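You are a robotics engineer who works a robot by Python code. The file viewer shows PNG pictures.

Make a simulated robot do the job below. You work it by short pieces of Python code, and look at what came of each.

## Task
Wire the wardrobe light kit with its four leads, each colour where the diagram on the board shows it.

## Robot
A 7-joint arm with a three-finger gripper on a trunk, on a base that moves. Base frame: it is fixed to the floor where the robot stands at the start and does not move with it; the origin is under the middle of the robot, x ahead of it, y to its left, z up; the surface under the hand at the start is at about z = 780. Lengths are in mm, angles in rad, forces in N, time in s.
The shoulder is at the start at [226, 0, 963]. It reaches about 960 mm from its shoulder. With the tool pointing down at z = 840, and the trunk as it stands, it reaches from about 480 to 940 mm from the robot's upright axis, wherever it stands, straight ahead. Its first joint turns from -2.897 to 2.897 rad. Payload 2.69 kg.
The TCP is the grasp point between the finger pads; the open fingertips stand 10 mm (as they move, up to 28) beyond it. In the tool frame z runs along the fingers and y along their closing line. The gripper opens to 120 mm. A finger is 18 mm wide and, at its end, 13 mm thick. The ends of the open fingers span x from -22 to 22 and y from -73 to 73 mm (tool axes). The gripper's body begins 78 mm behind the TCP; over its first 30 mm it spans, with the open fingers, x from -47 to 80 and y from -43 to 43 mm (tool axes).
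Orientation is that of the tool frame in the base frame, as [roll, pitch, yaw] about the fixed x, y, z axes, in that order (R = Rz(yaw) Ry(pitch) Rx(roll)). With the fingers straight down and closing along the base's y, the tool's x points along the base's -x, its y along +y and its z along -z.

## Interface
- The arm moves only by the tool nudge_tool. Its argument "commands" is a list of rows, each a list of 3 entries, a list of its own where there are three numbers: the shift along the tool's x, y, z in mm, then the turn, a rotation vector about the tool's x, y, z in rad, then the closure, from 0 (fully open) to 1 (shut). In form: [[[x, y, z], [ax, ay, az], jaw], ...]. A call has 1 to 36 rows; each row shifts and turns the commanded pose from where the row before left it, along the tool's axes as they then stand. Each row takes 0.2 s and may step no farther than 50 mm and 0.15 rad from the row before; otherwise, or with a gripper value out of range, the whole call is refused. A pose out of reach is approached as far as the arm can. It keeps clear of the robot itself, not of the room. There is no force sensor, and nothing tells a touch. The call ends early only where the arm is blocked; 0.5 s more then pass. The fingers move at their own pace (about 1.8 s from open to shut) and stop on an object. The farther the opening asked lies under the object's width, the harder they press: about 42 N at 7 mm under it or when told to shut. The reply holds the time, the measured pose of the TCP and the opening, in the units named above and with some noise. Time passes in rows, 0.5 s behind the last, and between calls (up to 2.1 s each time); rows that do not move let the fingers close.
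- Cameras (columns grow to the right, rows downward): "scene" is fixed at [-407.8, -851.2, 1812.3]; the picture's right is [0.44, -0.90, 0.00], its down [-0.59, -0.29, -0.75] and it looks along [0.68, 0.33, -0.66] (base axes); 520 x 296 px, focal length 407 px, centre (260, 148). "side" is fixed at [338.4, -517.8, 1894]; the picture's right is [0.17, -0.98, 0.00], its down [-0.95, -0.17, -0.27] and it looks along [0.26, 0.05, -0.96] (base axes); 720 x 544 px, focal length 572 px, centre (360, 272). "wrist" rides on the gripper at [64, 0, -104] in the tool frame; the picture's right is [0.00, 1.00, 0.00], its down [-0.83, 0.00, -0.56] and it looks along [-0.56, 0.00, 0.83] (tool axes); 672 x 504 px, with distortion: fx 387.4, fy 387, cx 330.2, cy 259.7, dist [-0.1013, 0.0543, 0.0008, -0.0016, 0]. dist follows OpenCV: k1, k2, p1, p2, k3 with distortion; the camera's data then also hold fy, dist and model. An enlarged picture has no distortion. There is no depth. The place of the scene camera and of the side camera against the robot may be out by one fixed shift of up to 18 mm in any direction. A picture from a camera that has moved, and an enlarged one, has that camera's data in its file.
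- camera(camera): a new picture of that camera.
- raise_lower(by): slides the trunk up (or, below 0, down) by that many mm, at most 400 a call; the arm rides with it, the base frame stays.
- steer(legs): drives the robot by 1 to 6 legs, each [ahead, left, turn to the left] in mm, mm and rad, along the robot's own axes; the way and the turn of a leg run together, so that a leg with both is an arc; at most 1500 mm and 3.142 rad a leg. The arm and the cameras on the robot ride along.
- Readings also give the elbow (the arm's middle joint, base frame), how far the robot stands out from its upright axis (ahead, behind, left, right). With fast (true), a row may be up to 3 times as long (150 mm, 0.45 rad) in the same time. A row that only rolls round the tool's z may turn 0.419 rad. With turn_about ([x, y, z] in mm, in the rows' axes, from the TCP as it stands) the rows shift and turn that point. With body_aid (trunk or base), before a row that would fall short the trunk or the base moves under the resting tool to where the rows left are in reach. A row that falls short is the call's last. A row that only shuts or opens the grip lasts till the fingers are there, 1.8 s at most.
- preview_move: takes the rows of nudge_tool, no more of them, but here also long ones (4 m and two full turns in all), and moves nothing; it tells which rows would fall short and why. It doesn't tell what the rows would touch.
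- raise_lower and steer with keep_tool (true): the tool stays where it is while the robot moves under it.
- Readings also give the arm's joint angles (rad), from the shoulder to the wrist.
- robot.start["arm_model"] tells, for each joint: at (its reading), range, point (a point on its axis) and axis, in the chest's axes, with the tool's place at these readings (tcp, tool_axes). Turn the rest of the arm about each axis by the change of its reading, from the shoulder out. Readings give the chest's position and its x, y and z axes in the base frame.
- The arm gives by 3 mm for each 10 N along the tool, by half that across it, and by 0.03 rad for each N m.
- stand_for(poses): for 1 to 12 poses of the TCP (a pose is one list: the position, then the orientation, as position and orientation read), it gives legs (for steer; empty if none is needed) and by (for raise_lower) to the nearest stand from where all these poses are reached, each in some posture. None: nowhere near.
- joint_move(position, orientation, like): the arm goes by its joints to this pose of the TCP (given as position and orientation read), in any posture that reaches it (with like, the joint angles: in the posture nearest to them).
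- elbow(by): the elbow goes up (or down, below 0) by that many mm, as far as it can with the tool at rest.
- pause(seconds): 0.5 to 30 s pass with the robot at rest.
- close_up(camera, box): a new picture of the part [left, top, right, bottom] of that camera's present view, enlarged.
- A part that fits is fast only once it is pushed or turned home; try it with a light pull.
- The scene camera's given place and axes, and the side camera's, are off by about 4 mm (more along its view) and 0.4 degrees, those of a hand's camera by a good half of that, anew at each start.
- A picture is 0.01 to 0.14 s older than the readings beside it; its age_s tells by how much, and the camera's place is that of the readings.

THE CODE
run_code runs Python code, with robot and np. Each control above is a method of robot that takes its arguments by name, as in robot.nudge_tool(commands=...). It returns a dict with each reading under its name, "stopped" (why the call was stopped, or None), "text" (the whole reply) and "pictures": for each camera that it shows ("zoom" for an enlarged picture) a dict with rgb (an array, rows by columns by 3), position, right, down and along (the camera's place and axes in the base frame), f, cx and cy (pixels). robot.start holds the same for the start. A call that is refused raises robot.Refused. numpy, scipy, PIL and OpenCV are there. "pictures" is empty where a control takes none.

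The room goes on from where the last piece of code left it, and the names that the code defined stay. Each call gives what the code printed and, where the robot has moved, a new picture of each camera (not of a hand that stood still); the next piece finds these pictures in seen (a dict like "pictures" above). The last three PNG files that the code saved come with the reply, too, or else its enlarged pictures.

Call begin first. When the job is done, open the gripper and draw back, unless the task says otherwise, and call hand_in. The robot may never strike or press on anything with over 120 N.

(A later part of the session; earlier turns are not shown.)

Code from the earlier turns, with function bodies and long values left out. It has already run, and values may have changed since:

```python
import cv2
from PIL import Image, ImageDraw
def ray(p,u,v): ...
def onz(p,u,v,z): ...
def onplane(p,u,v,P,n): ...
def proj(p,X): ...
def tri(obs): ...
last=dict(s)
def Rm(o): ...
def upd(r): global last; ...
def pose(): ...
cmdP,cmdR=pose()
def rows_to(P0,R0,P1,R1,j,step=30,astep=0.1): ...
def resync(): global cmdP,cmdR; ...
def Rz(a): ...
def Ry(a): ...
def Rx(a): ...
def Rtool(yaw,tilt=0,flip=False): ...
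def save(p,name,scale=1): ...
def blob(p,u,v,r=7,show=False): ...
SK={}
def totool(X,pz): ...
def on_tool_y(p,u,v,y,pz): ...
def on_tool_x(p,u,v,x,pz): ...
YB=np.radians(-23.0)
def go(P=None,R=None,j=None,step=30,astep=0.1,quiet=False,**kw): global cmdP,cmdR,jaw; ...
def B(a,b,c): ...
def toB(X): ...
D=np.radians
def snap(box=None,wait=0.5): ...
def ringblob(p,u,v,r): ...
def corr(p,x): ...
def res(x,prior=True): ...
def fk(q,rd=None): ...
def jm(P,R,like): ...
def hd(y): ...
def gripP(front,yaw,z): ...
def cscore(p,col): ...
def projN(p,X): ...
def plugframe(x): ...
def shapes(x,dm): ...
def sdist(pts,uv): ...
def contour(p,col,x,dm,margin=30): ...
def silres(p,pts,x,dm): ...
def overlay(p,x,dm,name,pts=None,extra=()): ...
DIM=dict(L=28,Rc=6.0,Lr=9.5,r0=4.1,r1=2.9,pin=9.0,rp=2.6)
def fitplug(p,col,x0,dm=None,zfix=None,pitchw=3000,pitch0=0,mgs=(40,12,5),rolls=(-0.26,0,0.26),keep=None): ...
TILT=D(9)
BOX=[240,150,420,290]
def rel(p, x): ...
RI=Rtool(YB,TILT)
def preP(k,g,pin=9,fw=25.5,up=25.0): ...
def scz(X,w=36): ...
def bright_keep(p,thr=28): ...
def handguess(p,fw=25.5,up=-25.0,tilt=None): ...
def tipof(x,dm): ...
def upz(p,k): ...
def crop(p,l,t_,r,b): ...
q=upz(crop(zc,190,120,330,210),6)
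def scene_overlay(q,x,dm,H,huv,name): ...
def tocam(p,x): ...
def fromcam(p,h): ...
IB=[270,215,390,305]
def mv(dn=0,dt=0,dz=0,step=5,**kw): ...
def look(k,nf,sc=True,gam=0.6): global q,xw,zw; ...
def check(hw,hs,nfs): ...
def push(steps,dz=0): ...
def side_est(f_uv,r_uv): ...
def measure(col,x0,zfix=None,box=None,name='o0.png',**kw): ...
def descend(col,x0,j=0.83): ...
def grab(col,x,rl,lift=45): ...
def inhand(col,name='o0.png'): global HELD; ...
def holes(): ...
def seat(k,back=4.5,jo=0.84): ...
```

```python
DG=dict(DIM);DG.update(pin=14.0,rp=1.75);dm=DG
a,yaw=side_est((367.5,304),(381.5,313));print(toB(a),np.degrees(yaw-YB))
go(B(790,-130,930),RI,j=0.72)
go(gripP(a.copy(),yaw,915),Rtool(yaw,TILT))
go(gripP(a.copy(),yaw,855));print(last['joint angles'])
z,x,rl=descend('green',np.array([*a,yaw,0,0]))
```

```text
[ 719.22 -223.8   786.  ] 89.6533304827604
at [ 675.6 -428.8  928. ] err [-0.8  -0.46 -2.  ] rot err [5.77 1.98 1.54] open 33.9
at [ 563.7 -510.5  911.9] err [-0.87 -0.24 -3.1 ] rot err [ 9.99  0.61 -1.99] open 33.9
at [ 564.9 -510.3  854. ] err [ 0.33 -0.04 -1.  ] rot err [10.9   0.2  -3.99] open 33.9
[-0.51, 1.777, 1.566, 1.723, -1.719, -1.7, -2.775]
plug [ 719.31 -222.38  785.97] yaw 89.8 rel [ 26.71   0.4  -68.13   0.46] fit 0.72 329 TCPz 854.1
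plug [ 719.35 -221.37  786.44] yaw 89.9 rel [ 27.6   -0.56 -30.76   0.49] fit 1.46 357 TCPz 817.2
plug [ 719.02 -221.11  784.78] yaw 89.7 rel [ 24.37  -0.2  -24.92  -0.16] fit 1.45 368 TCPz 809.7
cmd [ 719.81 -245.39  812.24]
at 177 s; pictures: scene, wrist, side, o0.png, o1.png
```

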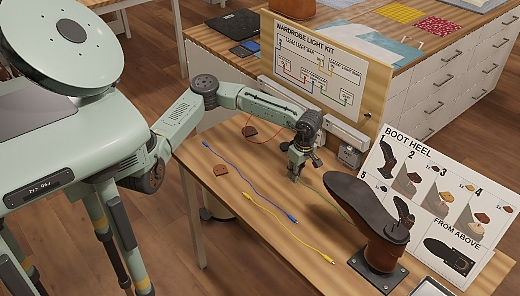

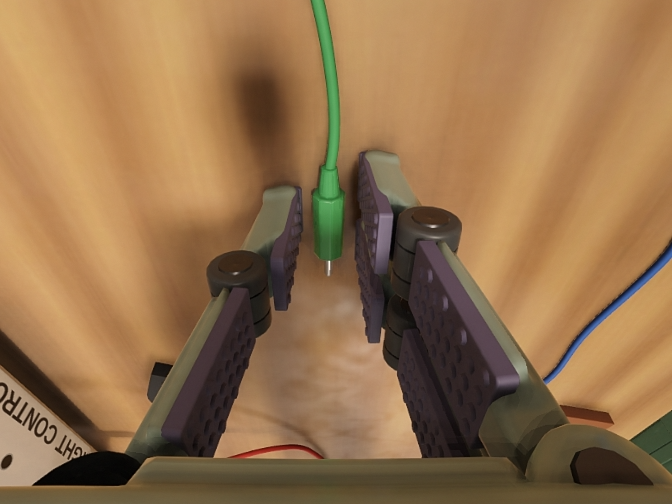

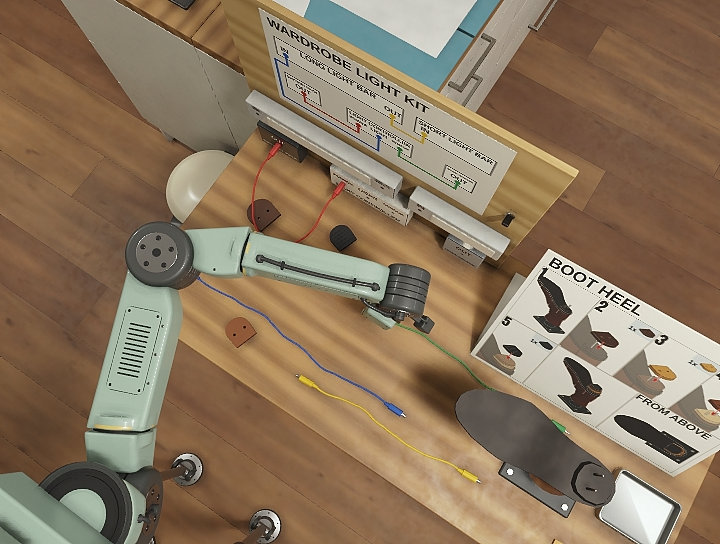

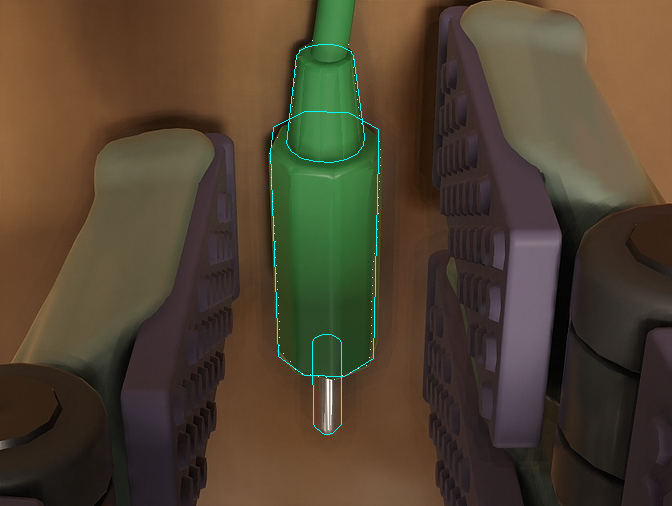

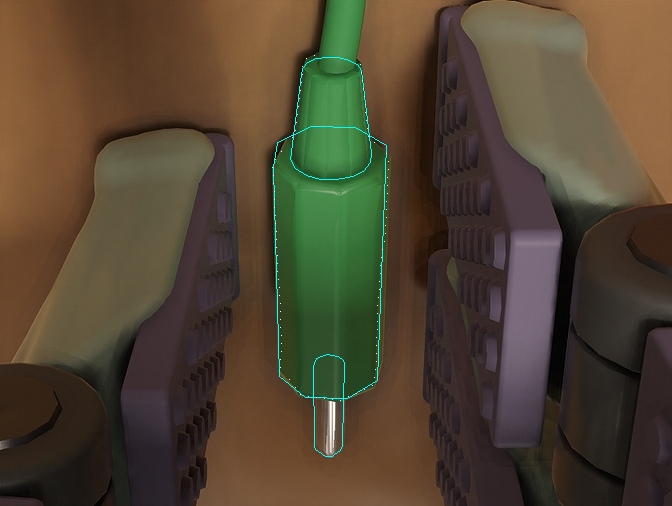

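```python
def cscore(p,col):
    a=cv2.GaussianBlur(np.array(p['rgb'],np.float32),(0,0),0.8);r,g,b=a[...,0],a[...,1],a[...,2];sm=r+g+b+15
    return {'red':(r-g)/sm-0.27,'green':np.minimum((g-r)/sm+0.0,(g-b)/sm-0.12),'blue':(b-r)/sm-0.08,'yellow':(g-b)/sm-0.26}[col]
z,x,rl=measure('green',x,box=BOX);print(np.degrees(x[5]))
im=np.array(z['rgb']);print([tuple(im[340,u]) for u in range(272,292,2)],[tuple(im[340,u]) for u in range(372,392,2)])
```

```text
plug [ 718.84 -221.7   785.5 ] yaw 89.8 rel [ 23.77  -0.02 -24.2   -0.01] fit 1.09 355 TCPz 809.7
8.559096033560792
[(np.uint8(71), np.uint8(50), np.uint8(33)), (np.uint8(69), np.uint8(48), np.uint8(32)), (np.uint8(66), np.uint8(49), np.uint8(28)), (np.uint8(67), np.uint8(63), np.uint8(31)), (np.uint8(48), np.uint8(59), np.uint8(25)), (np.uint8(46), np.uint8(59), np.uint8(27)), (np.uint8(47), np.uint8(61), np.uint8(28)), (np.uint8(47), np.uint8(61), np.uint8(28)), (np.uint8(47), np.uint8(60), np.uint8(27)), (np.uint8(45), np.uint8(59), np.uint8(26))] [(np.uint8(34), np.uint8(58), np.uint8(25)), (np.uint8(34), np.uint8(57), np.uint8(24)), (np.uint8(45), np.uint8(61), np.uint8(26)), (np.uint8(67), np.uint8(68), np.uint8(32)), (np.uint8(67), np.uint8(65), np.uint8(29)), (np.uint8(72), np.uint8(65), np.uint8(29)), (np.uint8(68), np.uint8(50), np.uint8(30)), (np.uint8(71), np.uint8(51), np.uint8(38)), (np.uint8(74), np.uint8(52), np.uint8(39)), (np.uint8(77), np.uint8(55), np.uint8(41))]
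at 177 s; pictures: scene, wrist, side, o0.png
```

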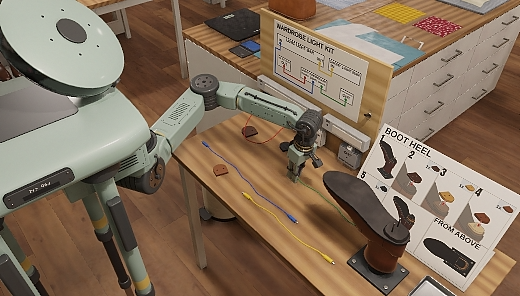

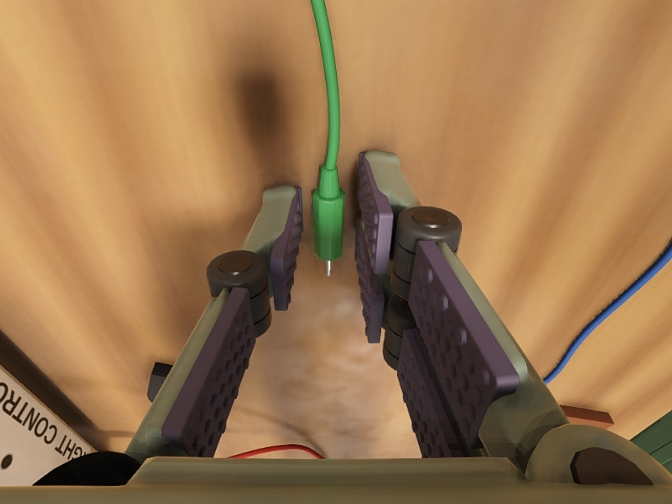

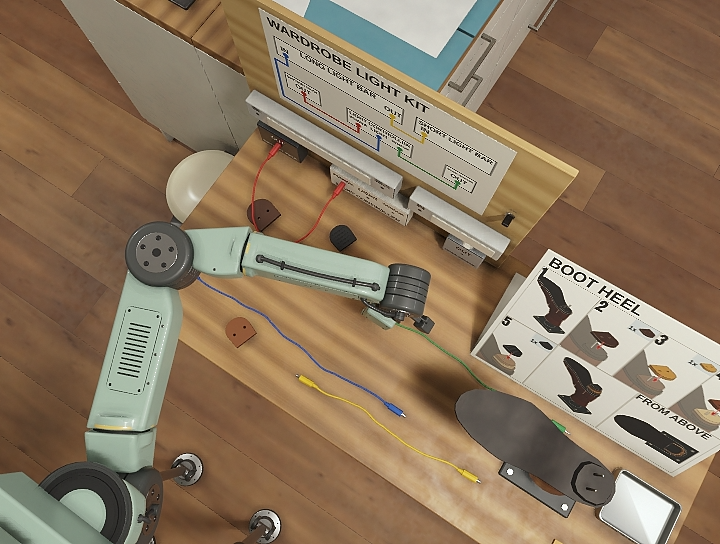

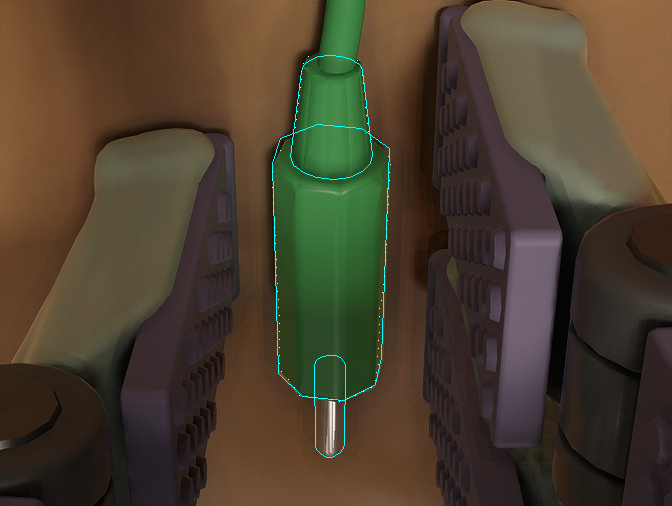

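```python
go(cmdP-hd(x[3])*1.2,quiet=True)
z,x=grab('green',x,rl,lift=35)
go(B(690,-120,850),Rtool(YB+D(85),TILT),step=10)
go(B(665,10,850),step=10)
z,x=inhand('green','h.png')
```

```text
open 12.1
in hand [ 26.73   0.49 -22.22   0.43] 1.08 251 open 12.1
at [ 587.5 -380.3  849.4] err [-0.76 -0.23 -0.6 ] rot err [ 5.08 -0.93 -4.26] open 12.1
at [ 615.7 -250.9  849.4] err [-0.34 -0.27 -0.6 ] rot err [ 5.08 -0.93 -4.26] open 12.1
in hand [ 26.08   1.96 -24.63   0.03] 1.26 256 open 12.1
at 188 s; pictures: scene, wrist, side, o0.png, h.png
```

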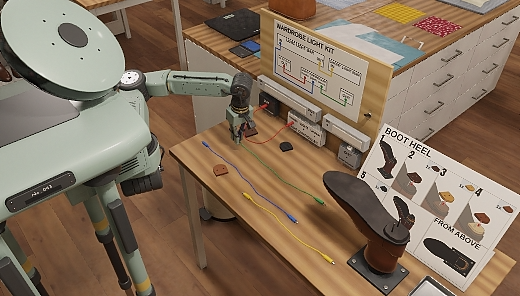

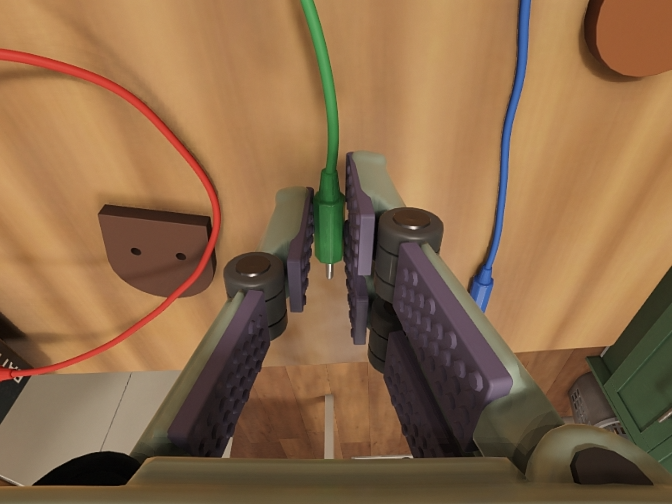

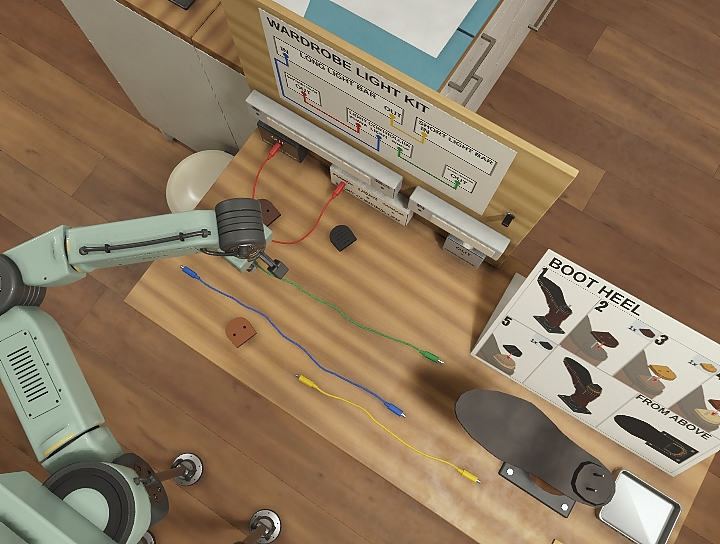

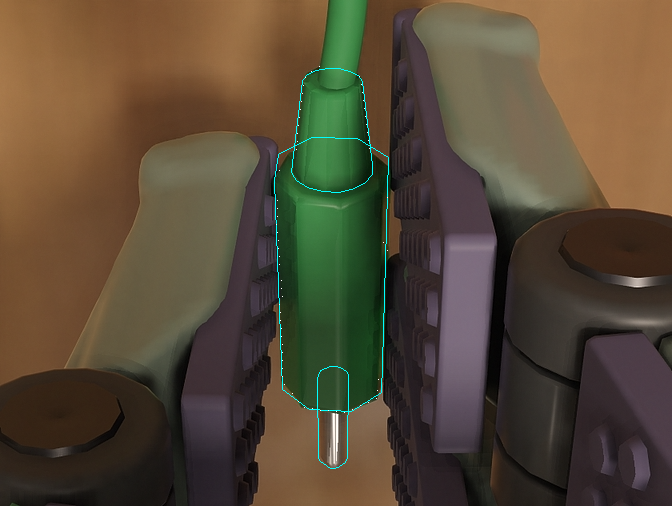

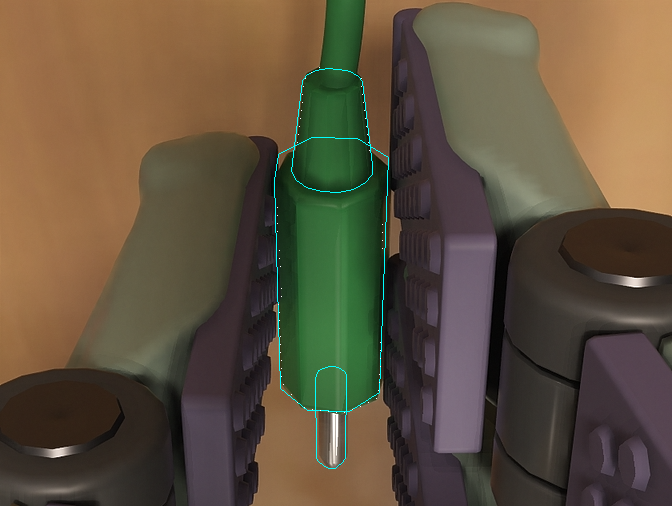

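```python
al=np.array([-0.5557,0,0.8314]);MC=np.array([[0,1,0],np.cross(al,[0,1,0]),al]).T   # camera axes in the tool frame
def toolof(p):
    Rc=np.array([p['right'],p['down'],p['along']]).T;R=Rc@MC.T
    return p['position']-R@np.array([64,0,-104.]),R
def rel(p,x):
    P,R=toolof(p);y=np.arctan2(-R[1,0],-R[0,0]);d=x[:3]-P
    return np.array([d@hd(y),d@hd(y+np.pi/2),d[2],np.degrees((x[3]-y+np.pi)%(2*np.pi)-np.pi)])
def handguess(p,fw=25.5,up=-25.0):
    P,R=toolof(p);y=np.arctan2(-R[1,0],-R[0,0])
    return np.array([*(P+hd(y)*fw+[0,0,up]),y,0,0])
print(rel(z,x),toolof(z)[0]-z['P'])
go(B(660,55,850),step=10)
go(B(700,-80,875),Rtool(YB+D(50),TILT),step=12)
go(B(780,-166,870),RI,step=12)
go(preP('sensor',16,pin=14),RI,step=10)
z,x=inhand('green','h.png')
IB=[270,225,390,315]
look('sensor',893)
```

```text
[ 25.18  -0.44 -23.35  -0.26] [-1.57  1.87 -1.28]
at [ 629.  -207.8  849.8] err [-0.02 -0.55 -0.2 ] rot err [ 5.08 -0.93 -4.26] open 12.1
at [ 612.2 -348.   874.4] err [-0.89 -0.85 -0.6 ] rot err [ 4.91  0.34 -3.92] open 12.1
at [ 653.2 -457.9  868.2] err [ 0.07 -0.33 -1.8 ] rot err [ 3.29 -1.32 -5.61] open 12.1
at [ 705.3 -481.3  852.4] err [-1.65 -0.94 -3.07] rot err [ 1.48 -0.55 -5.92] open 12.1
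in hand [ 25.6   -0.38 -23.97  -0.06] 1.03 181 open 12.1
TCP [ 837.17 -167.94  852.4 ] cmd [ 838.44 -165.95  855.47] tip [ 876.43 -167.52  827.11] yaw,pitch [-0.08  0.01] open 12.1
axis meets face at px [331.33 440.65] gap 16.56873108002219
at 200 s; pictures: scene, wrist, side, h.png, o0.png, o1.png
```

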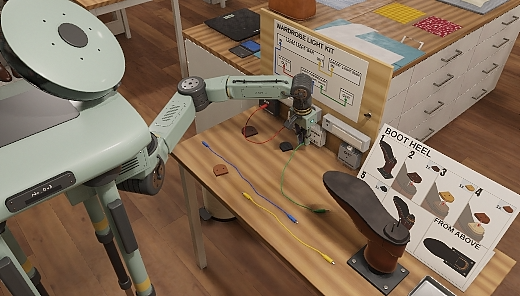

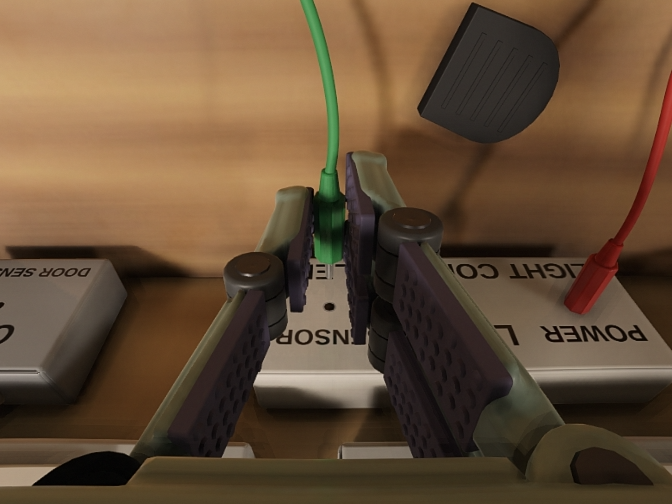

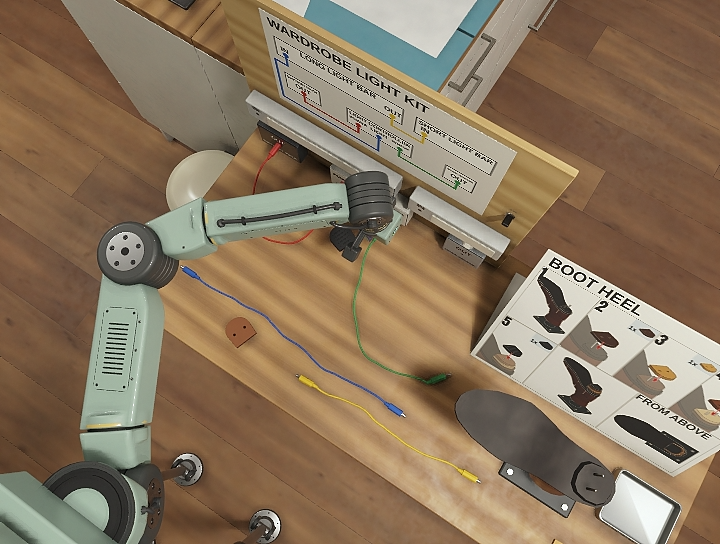

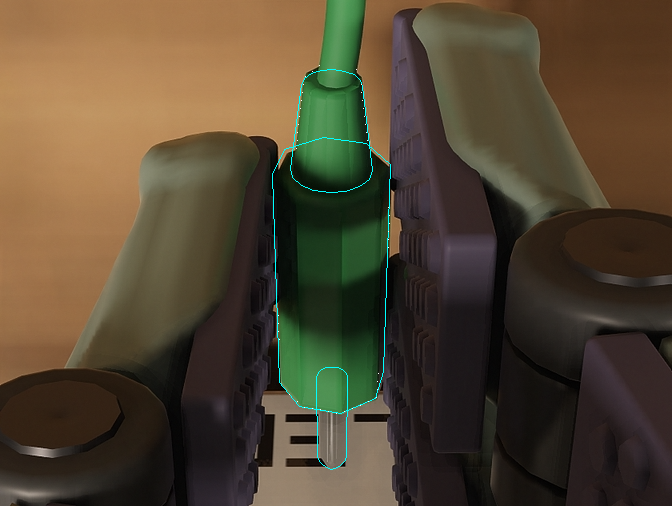

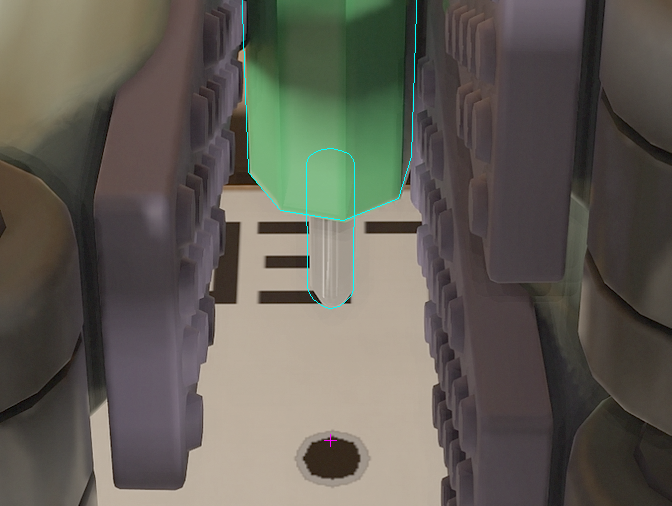

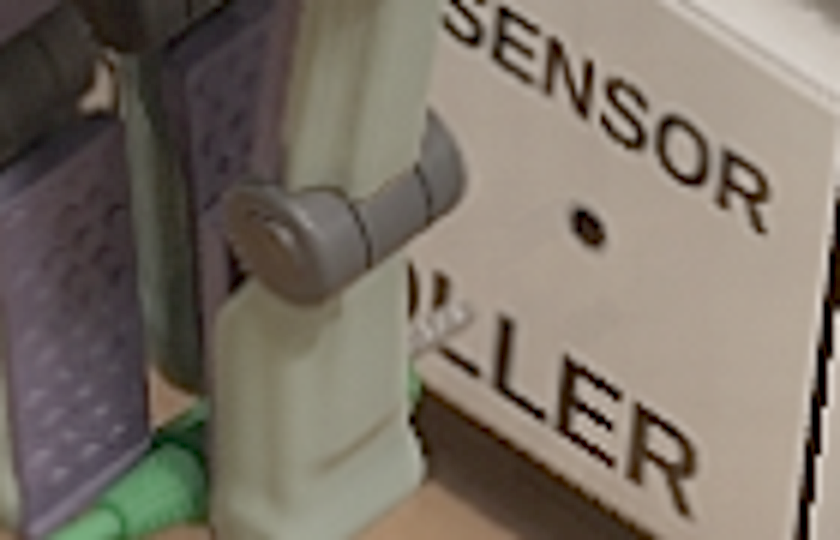

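```python
def holes(gw=(332,330),gs=(585,232)):
    out=[]
    for p,g0,r in ((zw,gw,45),(q,gs,38)):
        g=cv2.GaussianBlur(np.array(p['rgb'],np.float32).mean(2),(0,0),1.5);w=g[g0[1]-r:g0[1]+r,g0[0]-r:g0[0]+r]
        m=(w<(w.min()+np.percentile(w,85))/2).astype(np.uint8);nl,lab,st,ce=cv2.connectedComponentsWithStats(m)
        i=1+np.argmin([np.linalg.norm(ce[j]-r)+(1000 if st[j,4]<200 else 0) for j in range(1,nl)]);out.append(ce[i]+np.array(g0)-r+0.5);print(out[-1],st[i])
    return out
hw,hs=holes((332,458),(588,228));check(hw,hs,(892,893.5))
```

```text
[332.38 458.45] [  15   23   59   44 1987]
[587.84 228.17] [ 22  19  32  38 834]
892 hole [ 892.   -167.44  829.85] hole-tip [15.57  0.08  2.74]
893.5 hole [ 893.5  -167.45  828.59] hole-tip [17.07  0.08  1.48]
at 200 s; pictures: s0.png, s1.png
```

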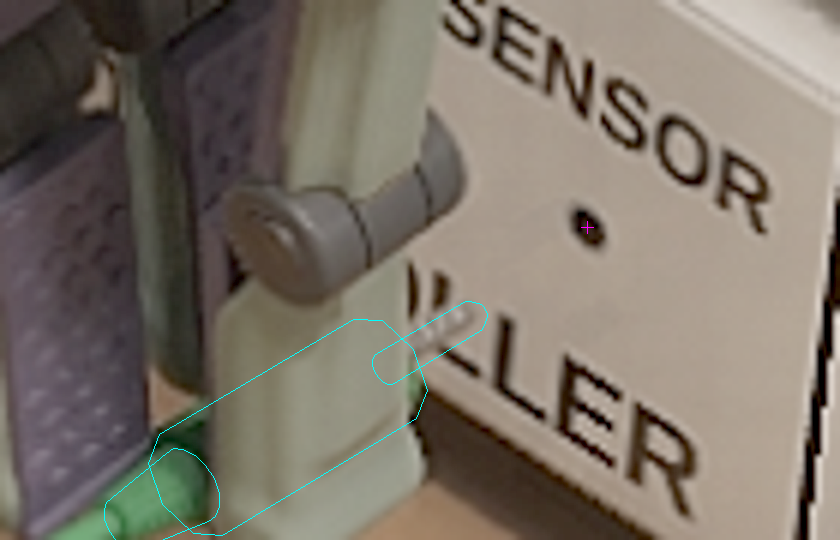

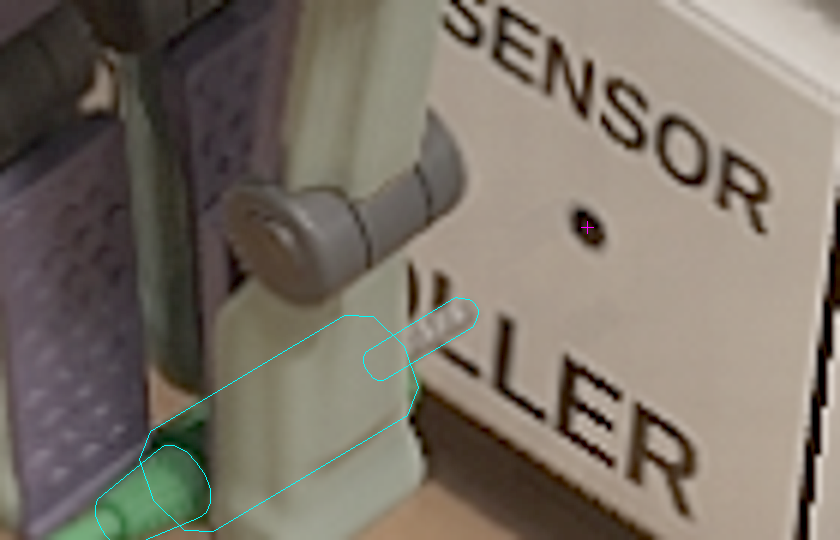

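```python
mv(13,0,1.3)
look('sensor',893.7)
hw,hs=holes((332,340),(588,228));check(hw,hs,(893.7,))
```

```text
TCP [ 850.71 -167.08  855.8 ] cmd [ 851.44 -165.95  856.77] tip [ 890.55 -167.37  829.86] yaw,pitch [-0.18  0.04] open 12.1
axis meets face at px [331.03 328.04] gap 3.1461523936128515
[337.48 326.07] [  20   10   60   42 1962]
[588.06 228.43] [ 23  19  31  39 825]
893.7 hole [ 893.7  -166.88  829.65] hole-tip [ 3.15  0.49 -0.22]
at 203 s; pictures: scene, wrist, side, o0.png, o1.png, s0.png
```

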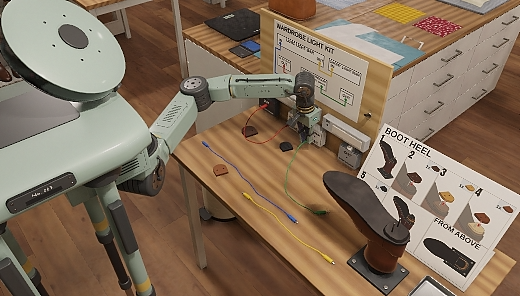

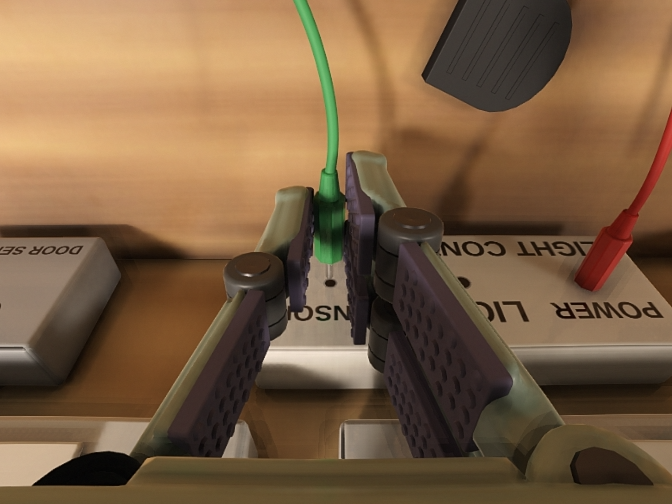

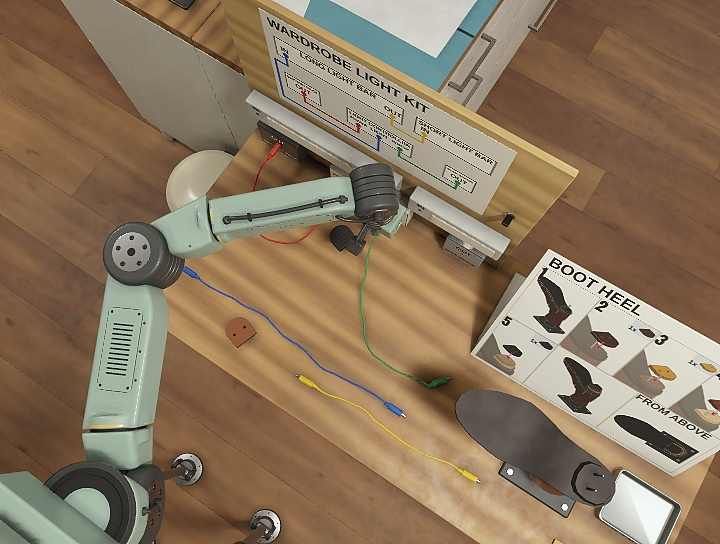

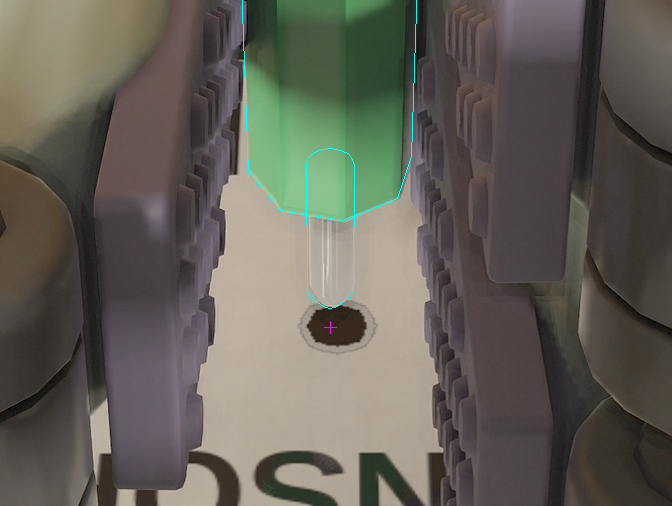

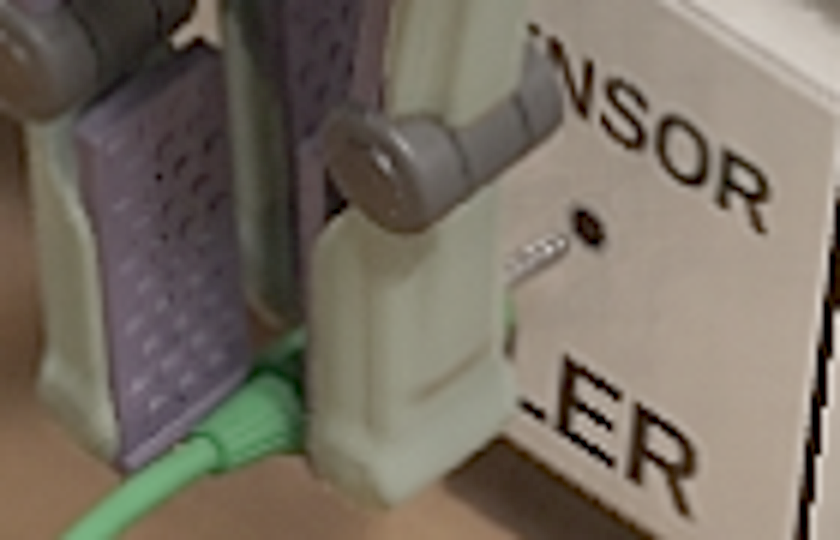

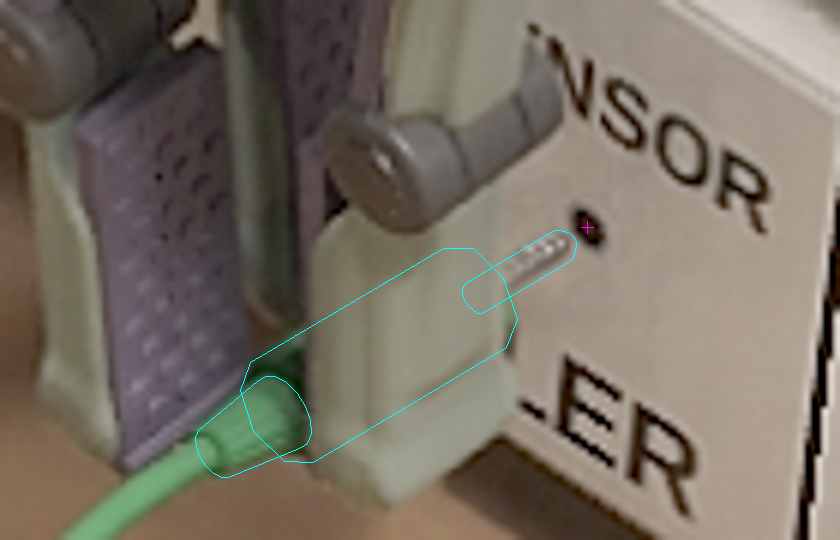

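```python
mv(2.5,0.45,-0.4);mv(3,0,0)
look('sensor',893.7)
```

```text
TCP [ 855.78 -167.    854.3 ] cmd [ 856.94 -165.5   856.37] tip [ 894.11 -167.88  829.69] yaw,pitch [ 0.03 -0.05] open 12.1
axis meets face at px [331.02 296.39] gap -0.4063365641557084
at 204 s; pictures: scene, wrist, side, o0.png, o1.png
```

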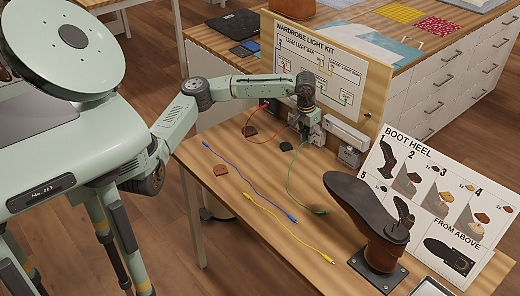

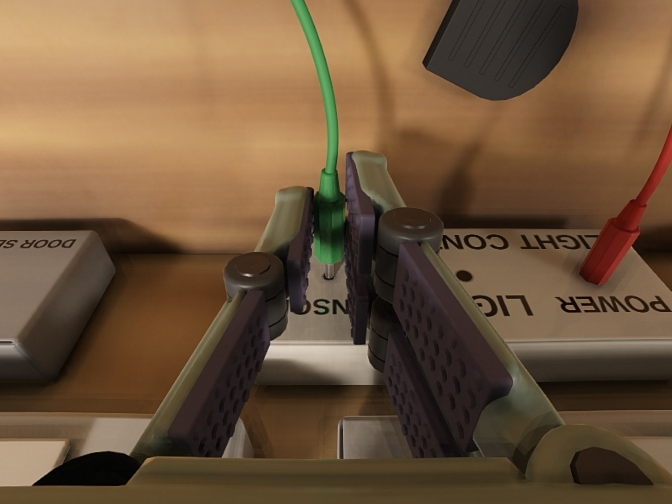

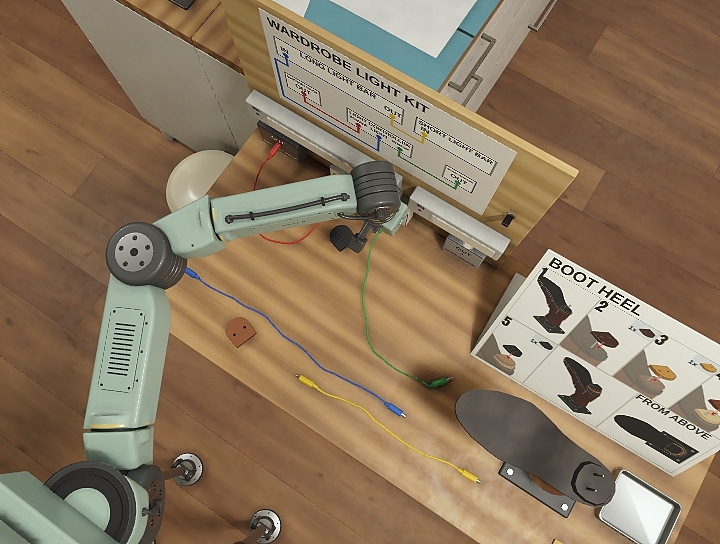

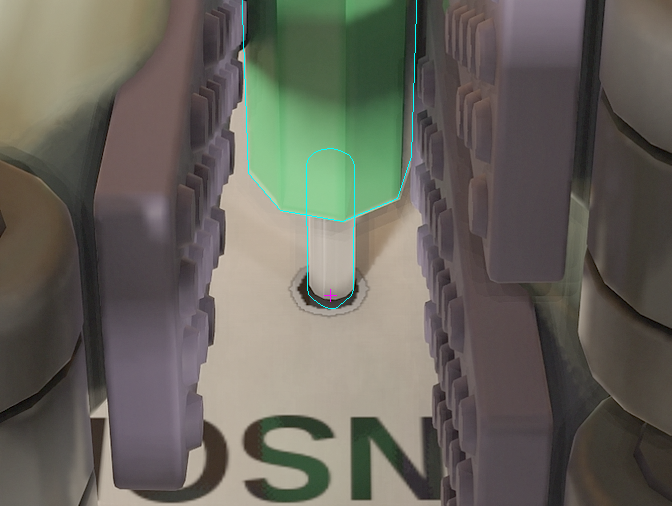

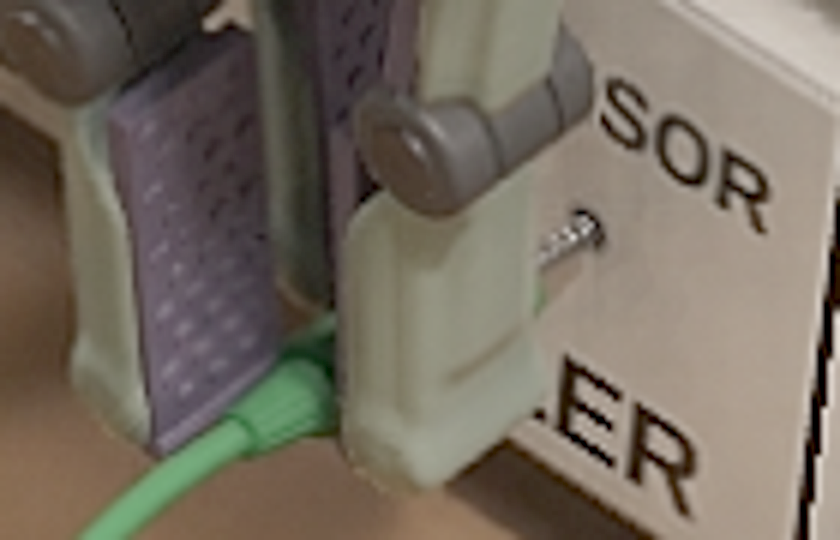

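```python
push([2],0.3);push([2,2],0);za=snap(IB);save(za,'a.png')
look('sensor',893.7)
```

```text
cmd [ 858.94 -165.5   856.67] at [ 856.89 -165.76  855.3 ] lag [2.05 0.26 1.37] rot [ 1.58  2.07 -5.92] 12.1
cmd [ 860.94 -165.5   856.67] at [ 858.61 -166.23  854.9 ] lag [2.33 0.73 1.77] rot [ 0.59  2.08 -4.07] 12.1
cmd [ 862.94 -165.5   856.67] at [ 860.7  -167.84  855.7 ] lag [2.24 2.34 0.97] rot [-1.57  2.08 -4.41] 12.1
TCP [ 860.7  -167.84  855.7 ] cmd [ 862.94 -165.5   856.67] tip [ 900.62 -168.06  830.43] yaw,pitch [-0.02 -0.17] open 12.1
axis meets face at px [331.08 235.31] gap -6.9193559880258135
at 208 s; pictures: scene, wrist, side, a.png, o0.png, o1.png
```

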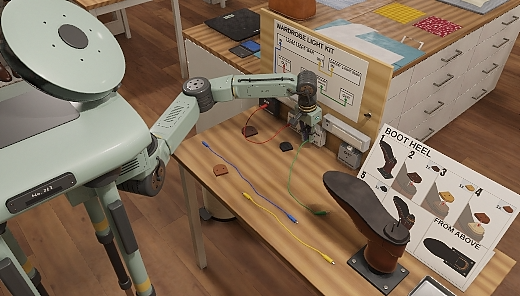

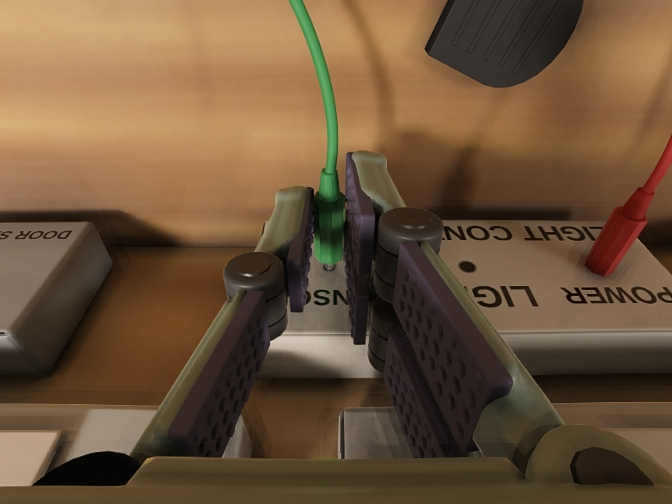

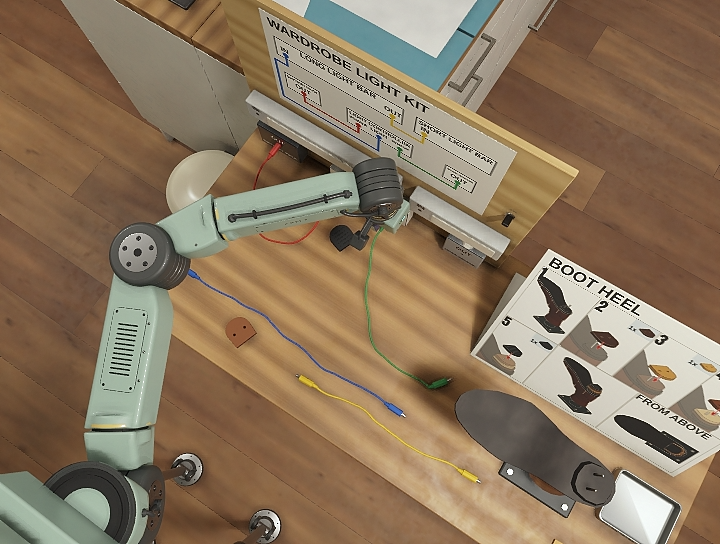

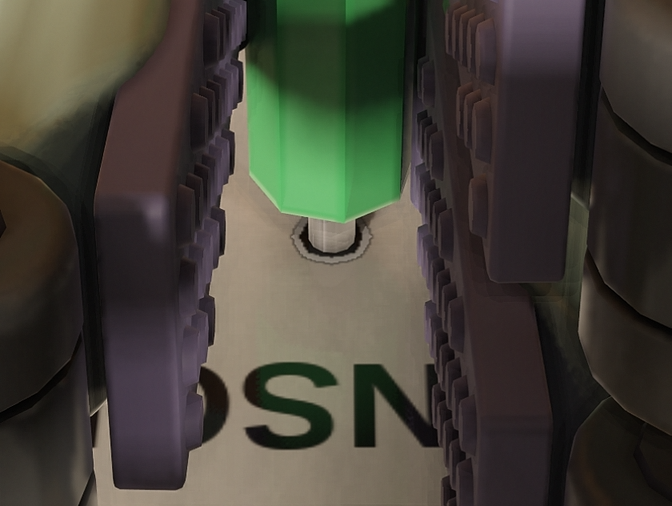

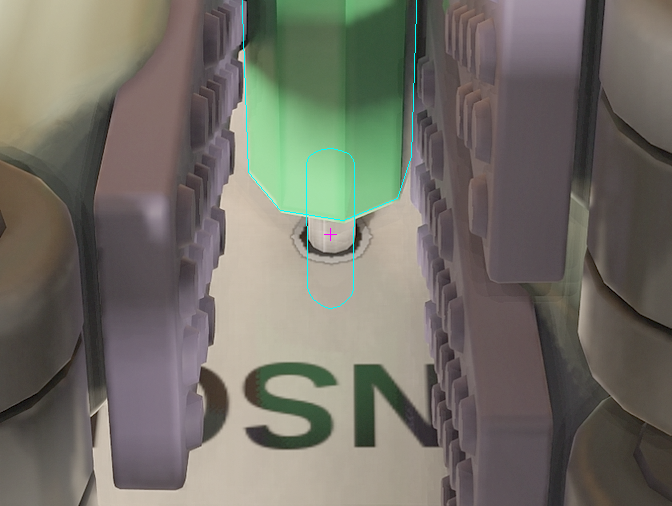

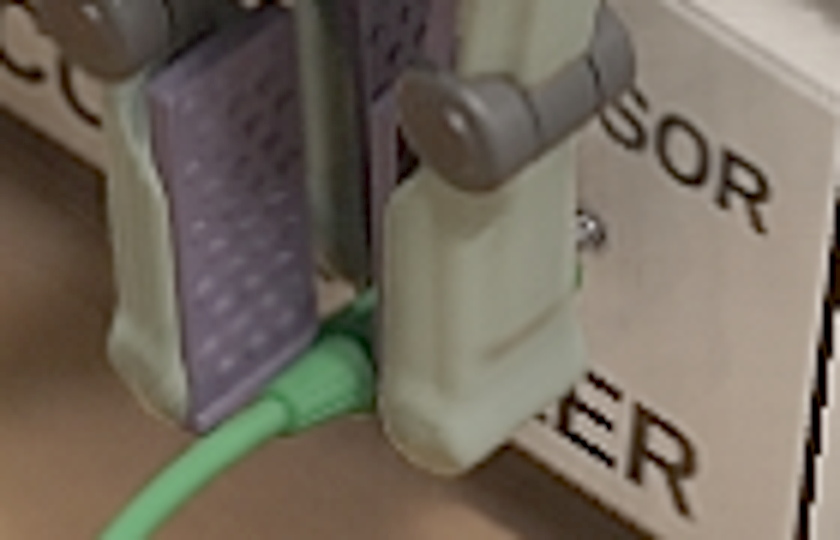

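```python
push([2.5,2.5,2,1.5],-0.1);za=snap(IB);save(za,'a.png')
IB=[270,215,390,305]
seat('sensor')
```

```text
cmd [ 865.44 -165.5   856.57] at [ 862.82 -167.7   854.1 ] lag [2.62 2.2  2.47] rot [ 2.57  5.07 -4.77] 12.1
cmd [ 867.94 -165.5   856.47] at [ 864.68 -167.24  855.2 ] lag [3.26 1.74 1.27] rot [ 0.62  9.08 -7.08] 12.1
cmd [ 869.94 -165.5   856.37] at [ 866.98 -166.26  855.9 ] lag [2.96 0.76 0.47] rot [ 0.61  7.08 -8.08] 12.1
cmd [ 871.44 -165.5   856.27] at [ 867.05 -165.9   854.4 ] lag [4.39 0.41 1.87] rot [ 2.59  7.07 -7.77] 12.1
regripped 12.1
cmd [ 865.55 -165.7   855.77] at [ 862.57 -166.61  854.3 ] lag [2.98 0.91 1.47] rot [ 2.59 10.07 -5.77] 12.1
cmd [ 868.05 -165.7   855.77] at [ 862.88 -167.35  853.3 ] lag [5.17 1.65 2.47] rot [ 3.6  14.07 -5.63] 12.1
cmd [ 870.05 -165.7   855.77] at [ 863.86 -166.06  854.6 ] lag [6.19 0.36 1.17] rot [ 3.63 18.06 -7.64] 12.1
cmd [ 865.05 -165.7   855.77] at [ 863.58 -166.18  854.2 ] lag [1.47 0.48 1.57] rot [ 3.57  6.07 -5.62] 12.1
cmd [ 861.55 -165.7   855.77] at [ 864.36 -165.96  853.1 ] lag [-2.81  0.26  2.67] rot [ 2.54 -7.93 -4.75] 12.1
cmd [ 865.55 -165.7   855.77] at [ 864.58 -165.98  853.6 ] lag [0.97 0.27 2.17] rot [ 1.59  5.07 -5.92] 12.1
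cmd [ 869.05 -165.7   855.77] at [ 865.   -166.45  854.2 ] lag [4.05 0.75 1.57] rot [ 3.59 16.07 -4.63] 12.1
at 228 s; pictures: scene, wrist, side, a.png, seat.png
```

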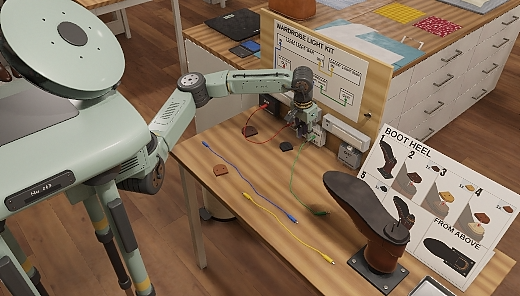

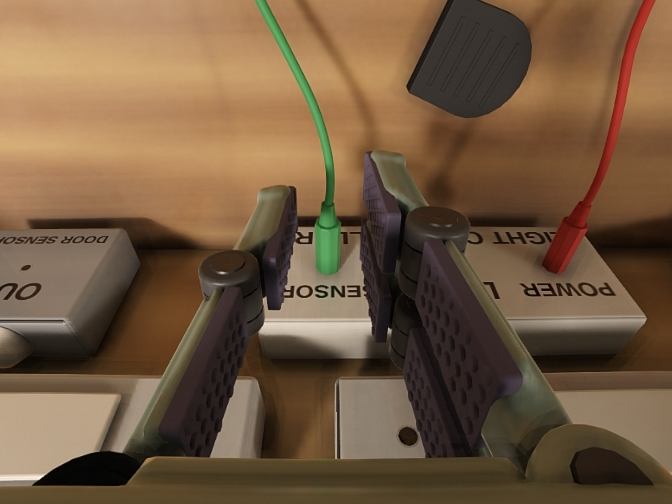

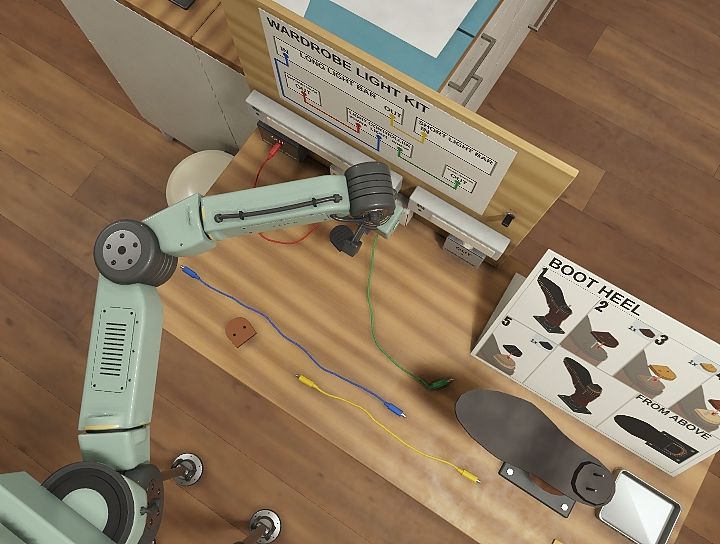

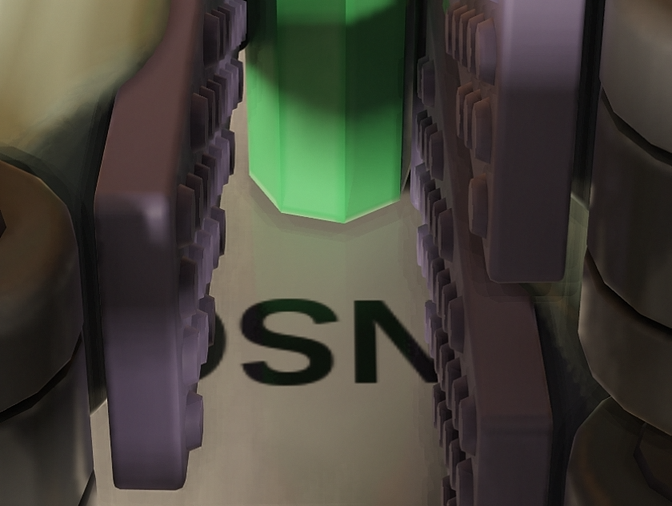

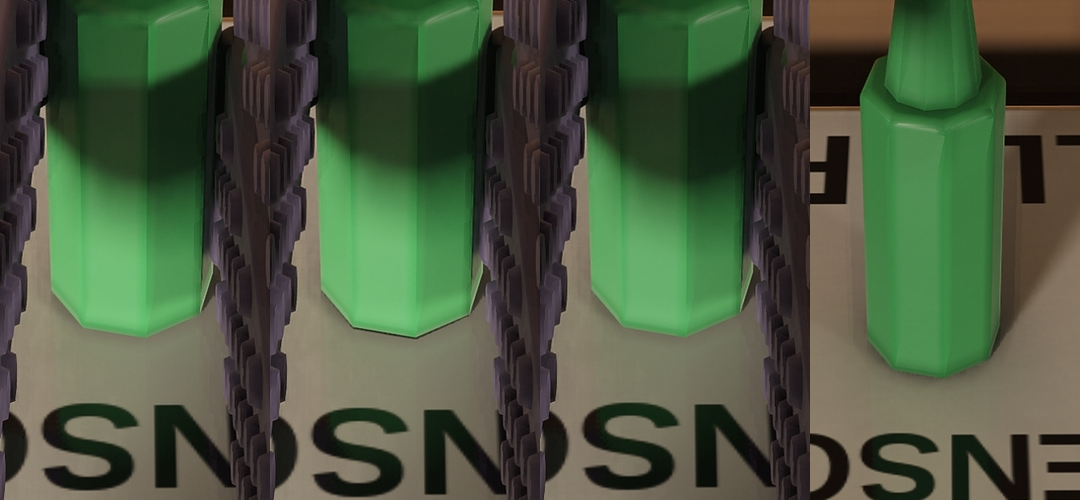

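```python
go(B(770,-200,940),j=0.75)
z1=robot.close_up(camera='side',box=[400,330,560,450])['pictures']['zoom']
z2=robot.close_up(camera='scene',box=[285,150,405,240])['pictures']['zoom']
```

```text
at [ 629.3 -484.7  939.9] err [-1.34  0.26 -0.1 ] rot err [ 4.2  -1.71 -3.45] open 30.1
at 229 s; pictures: scene, wrist, side, 422_zoom.png, 423_zoom.png
```

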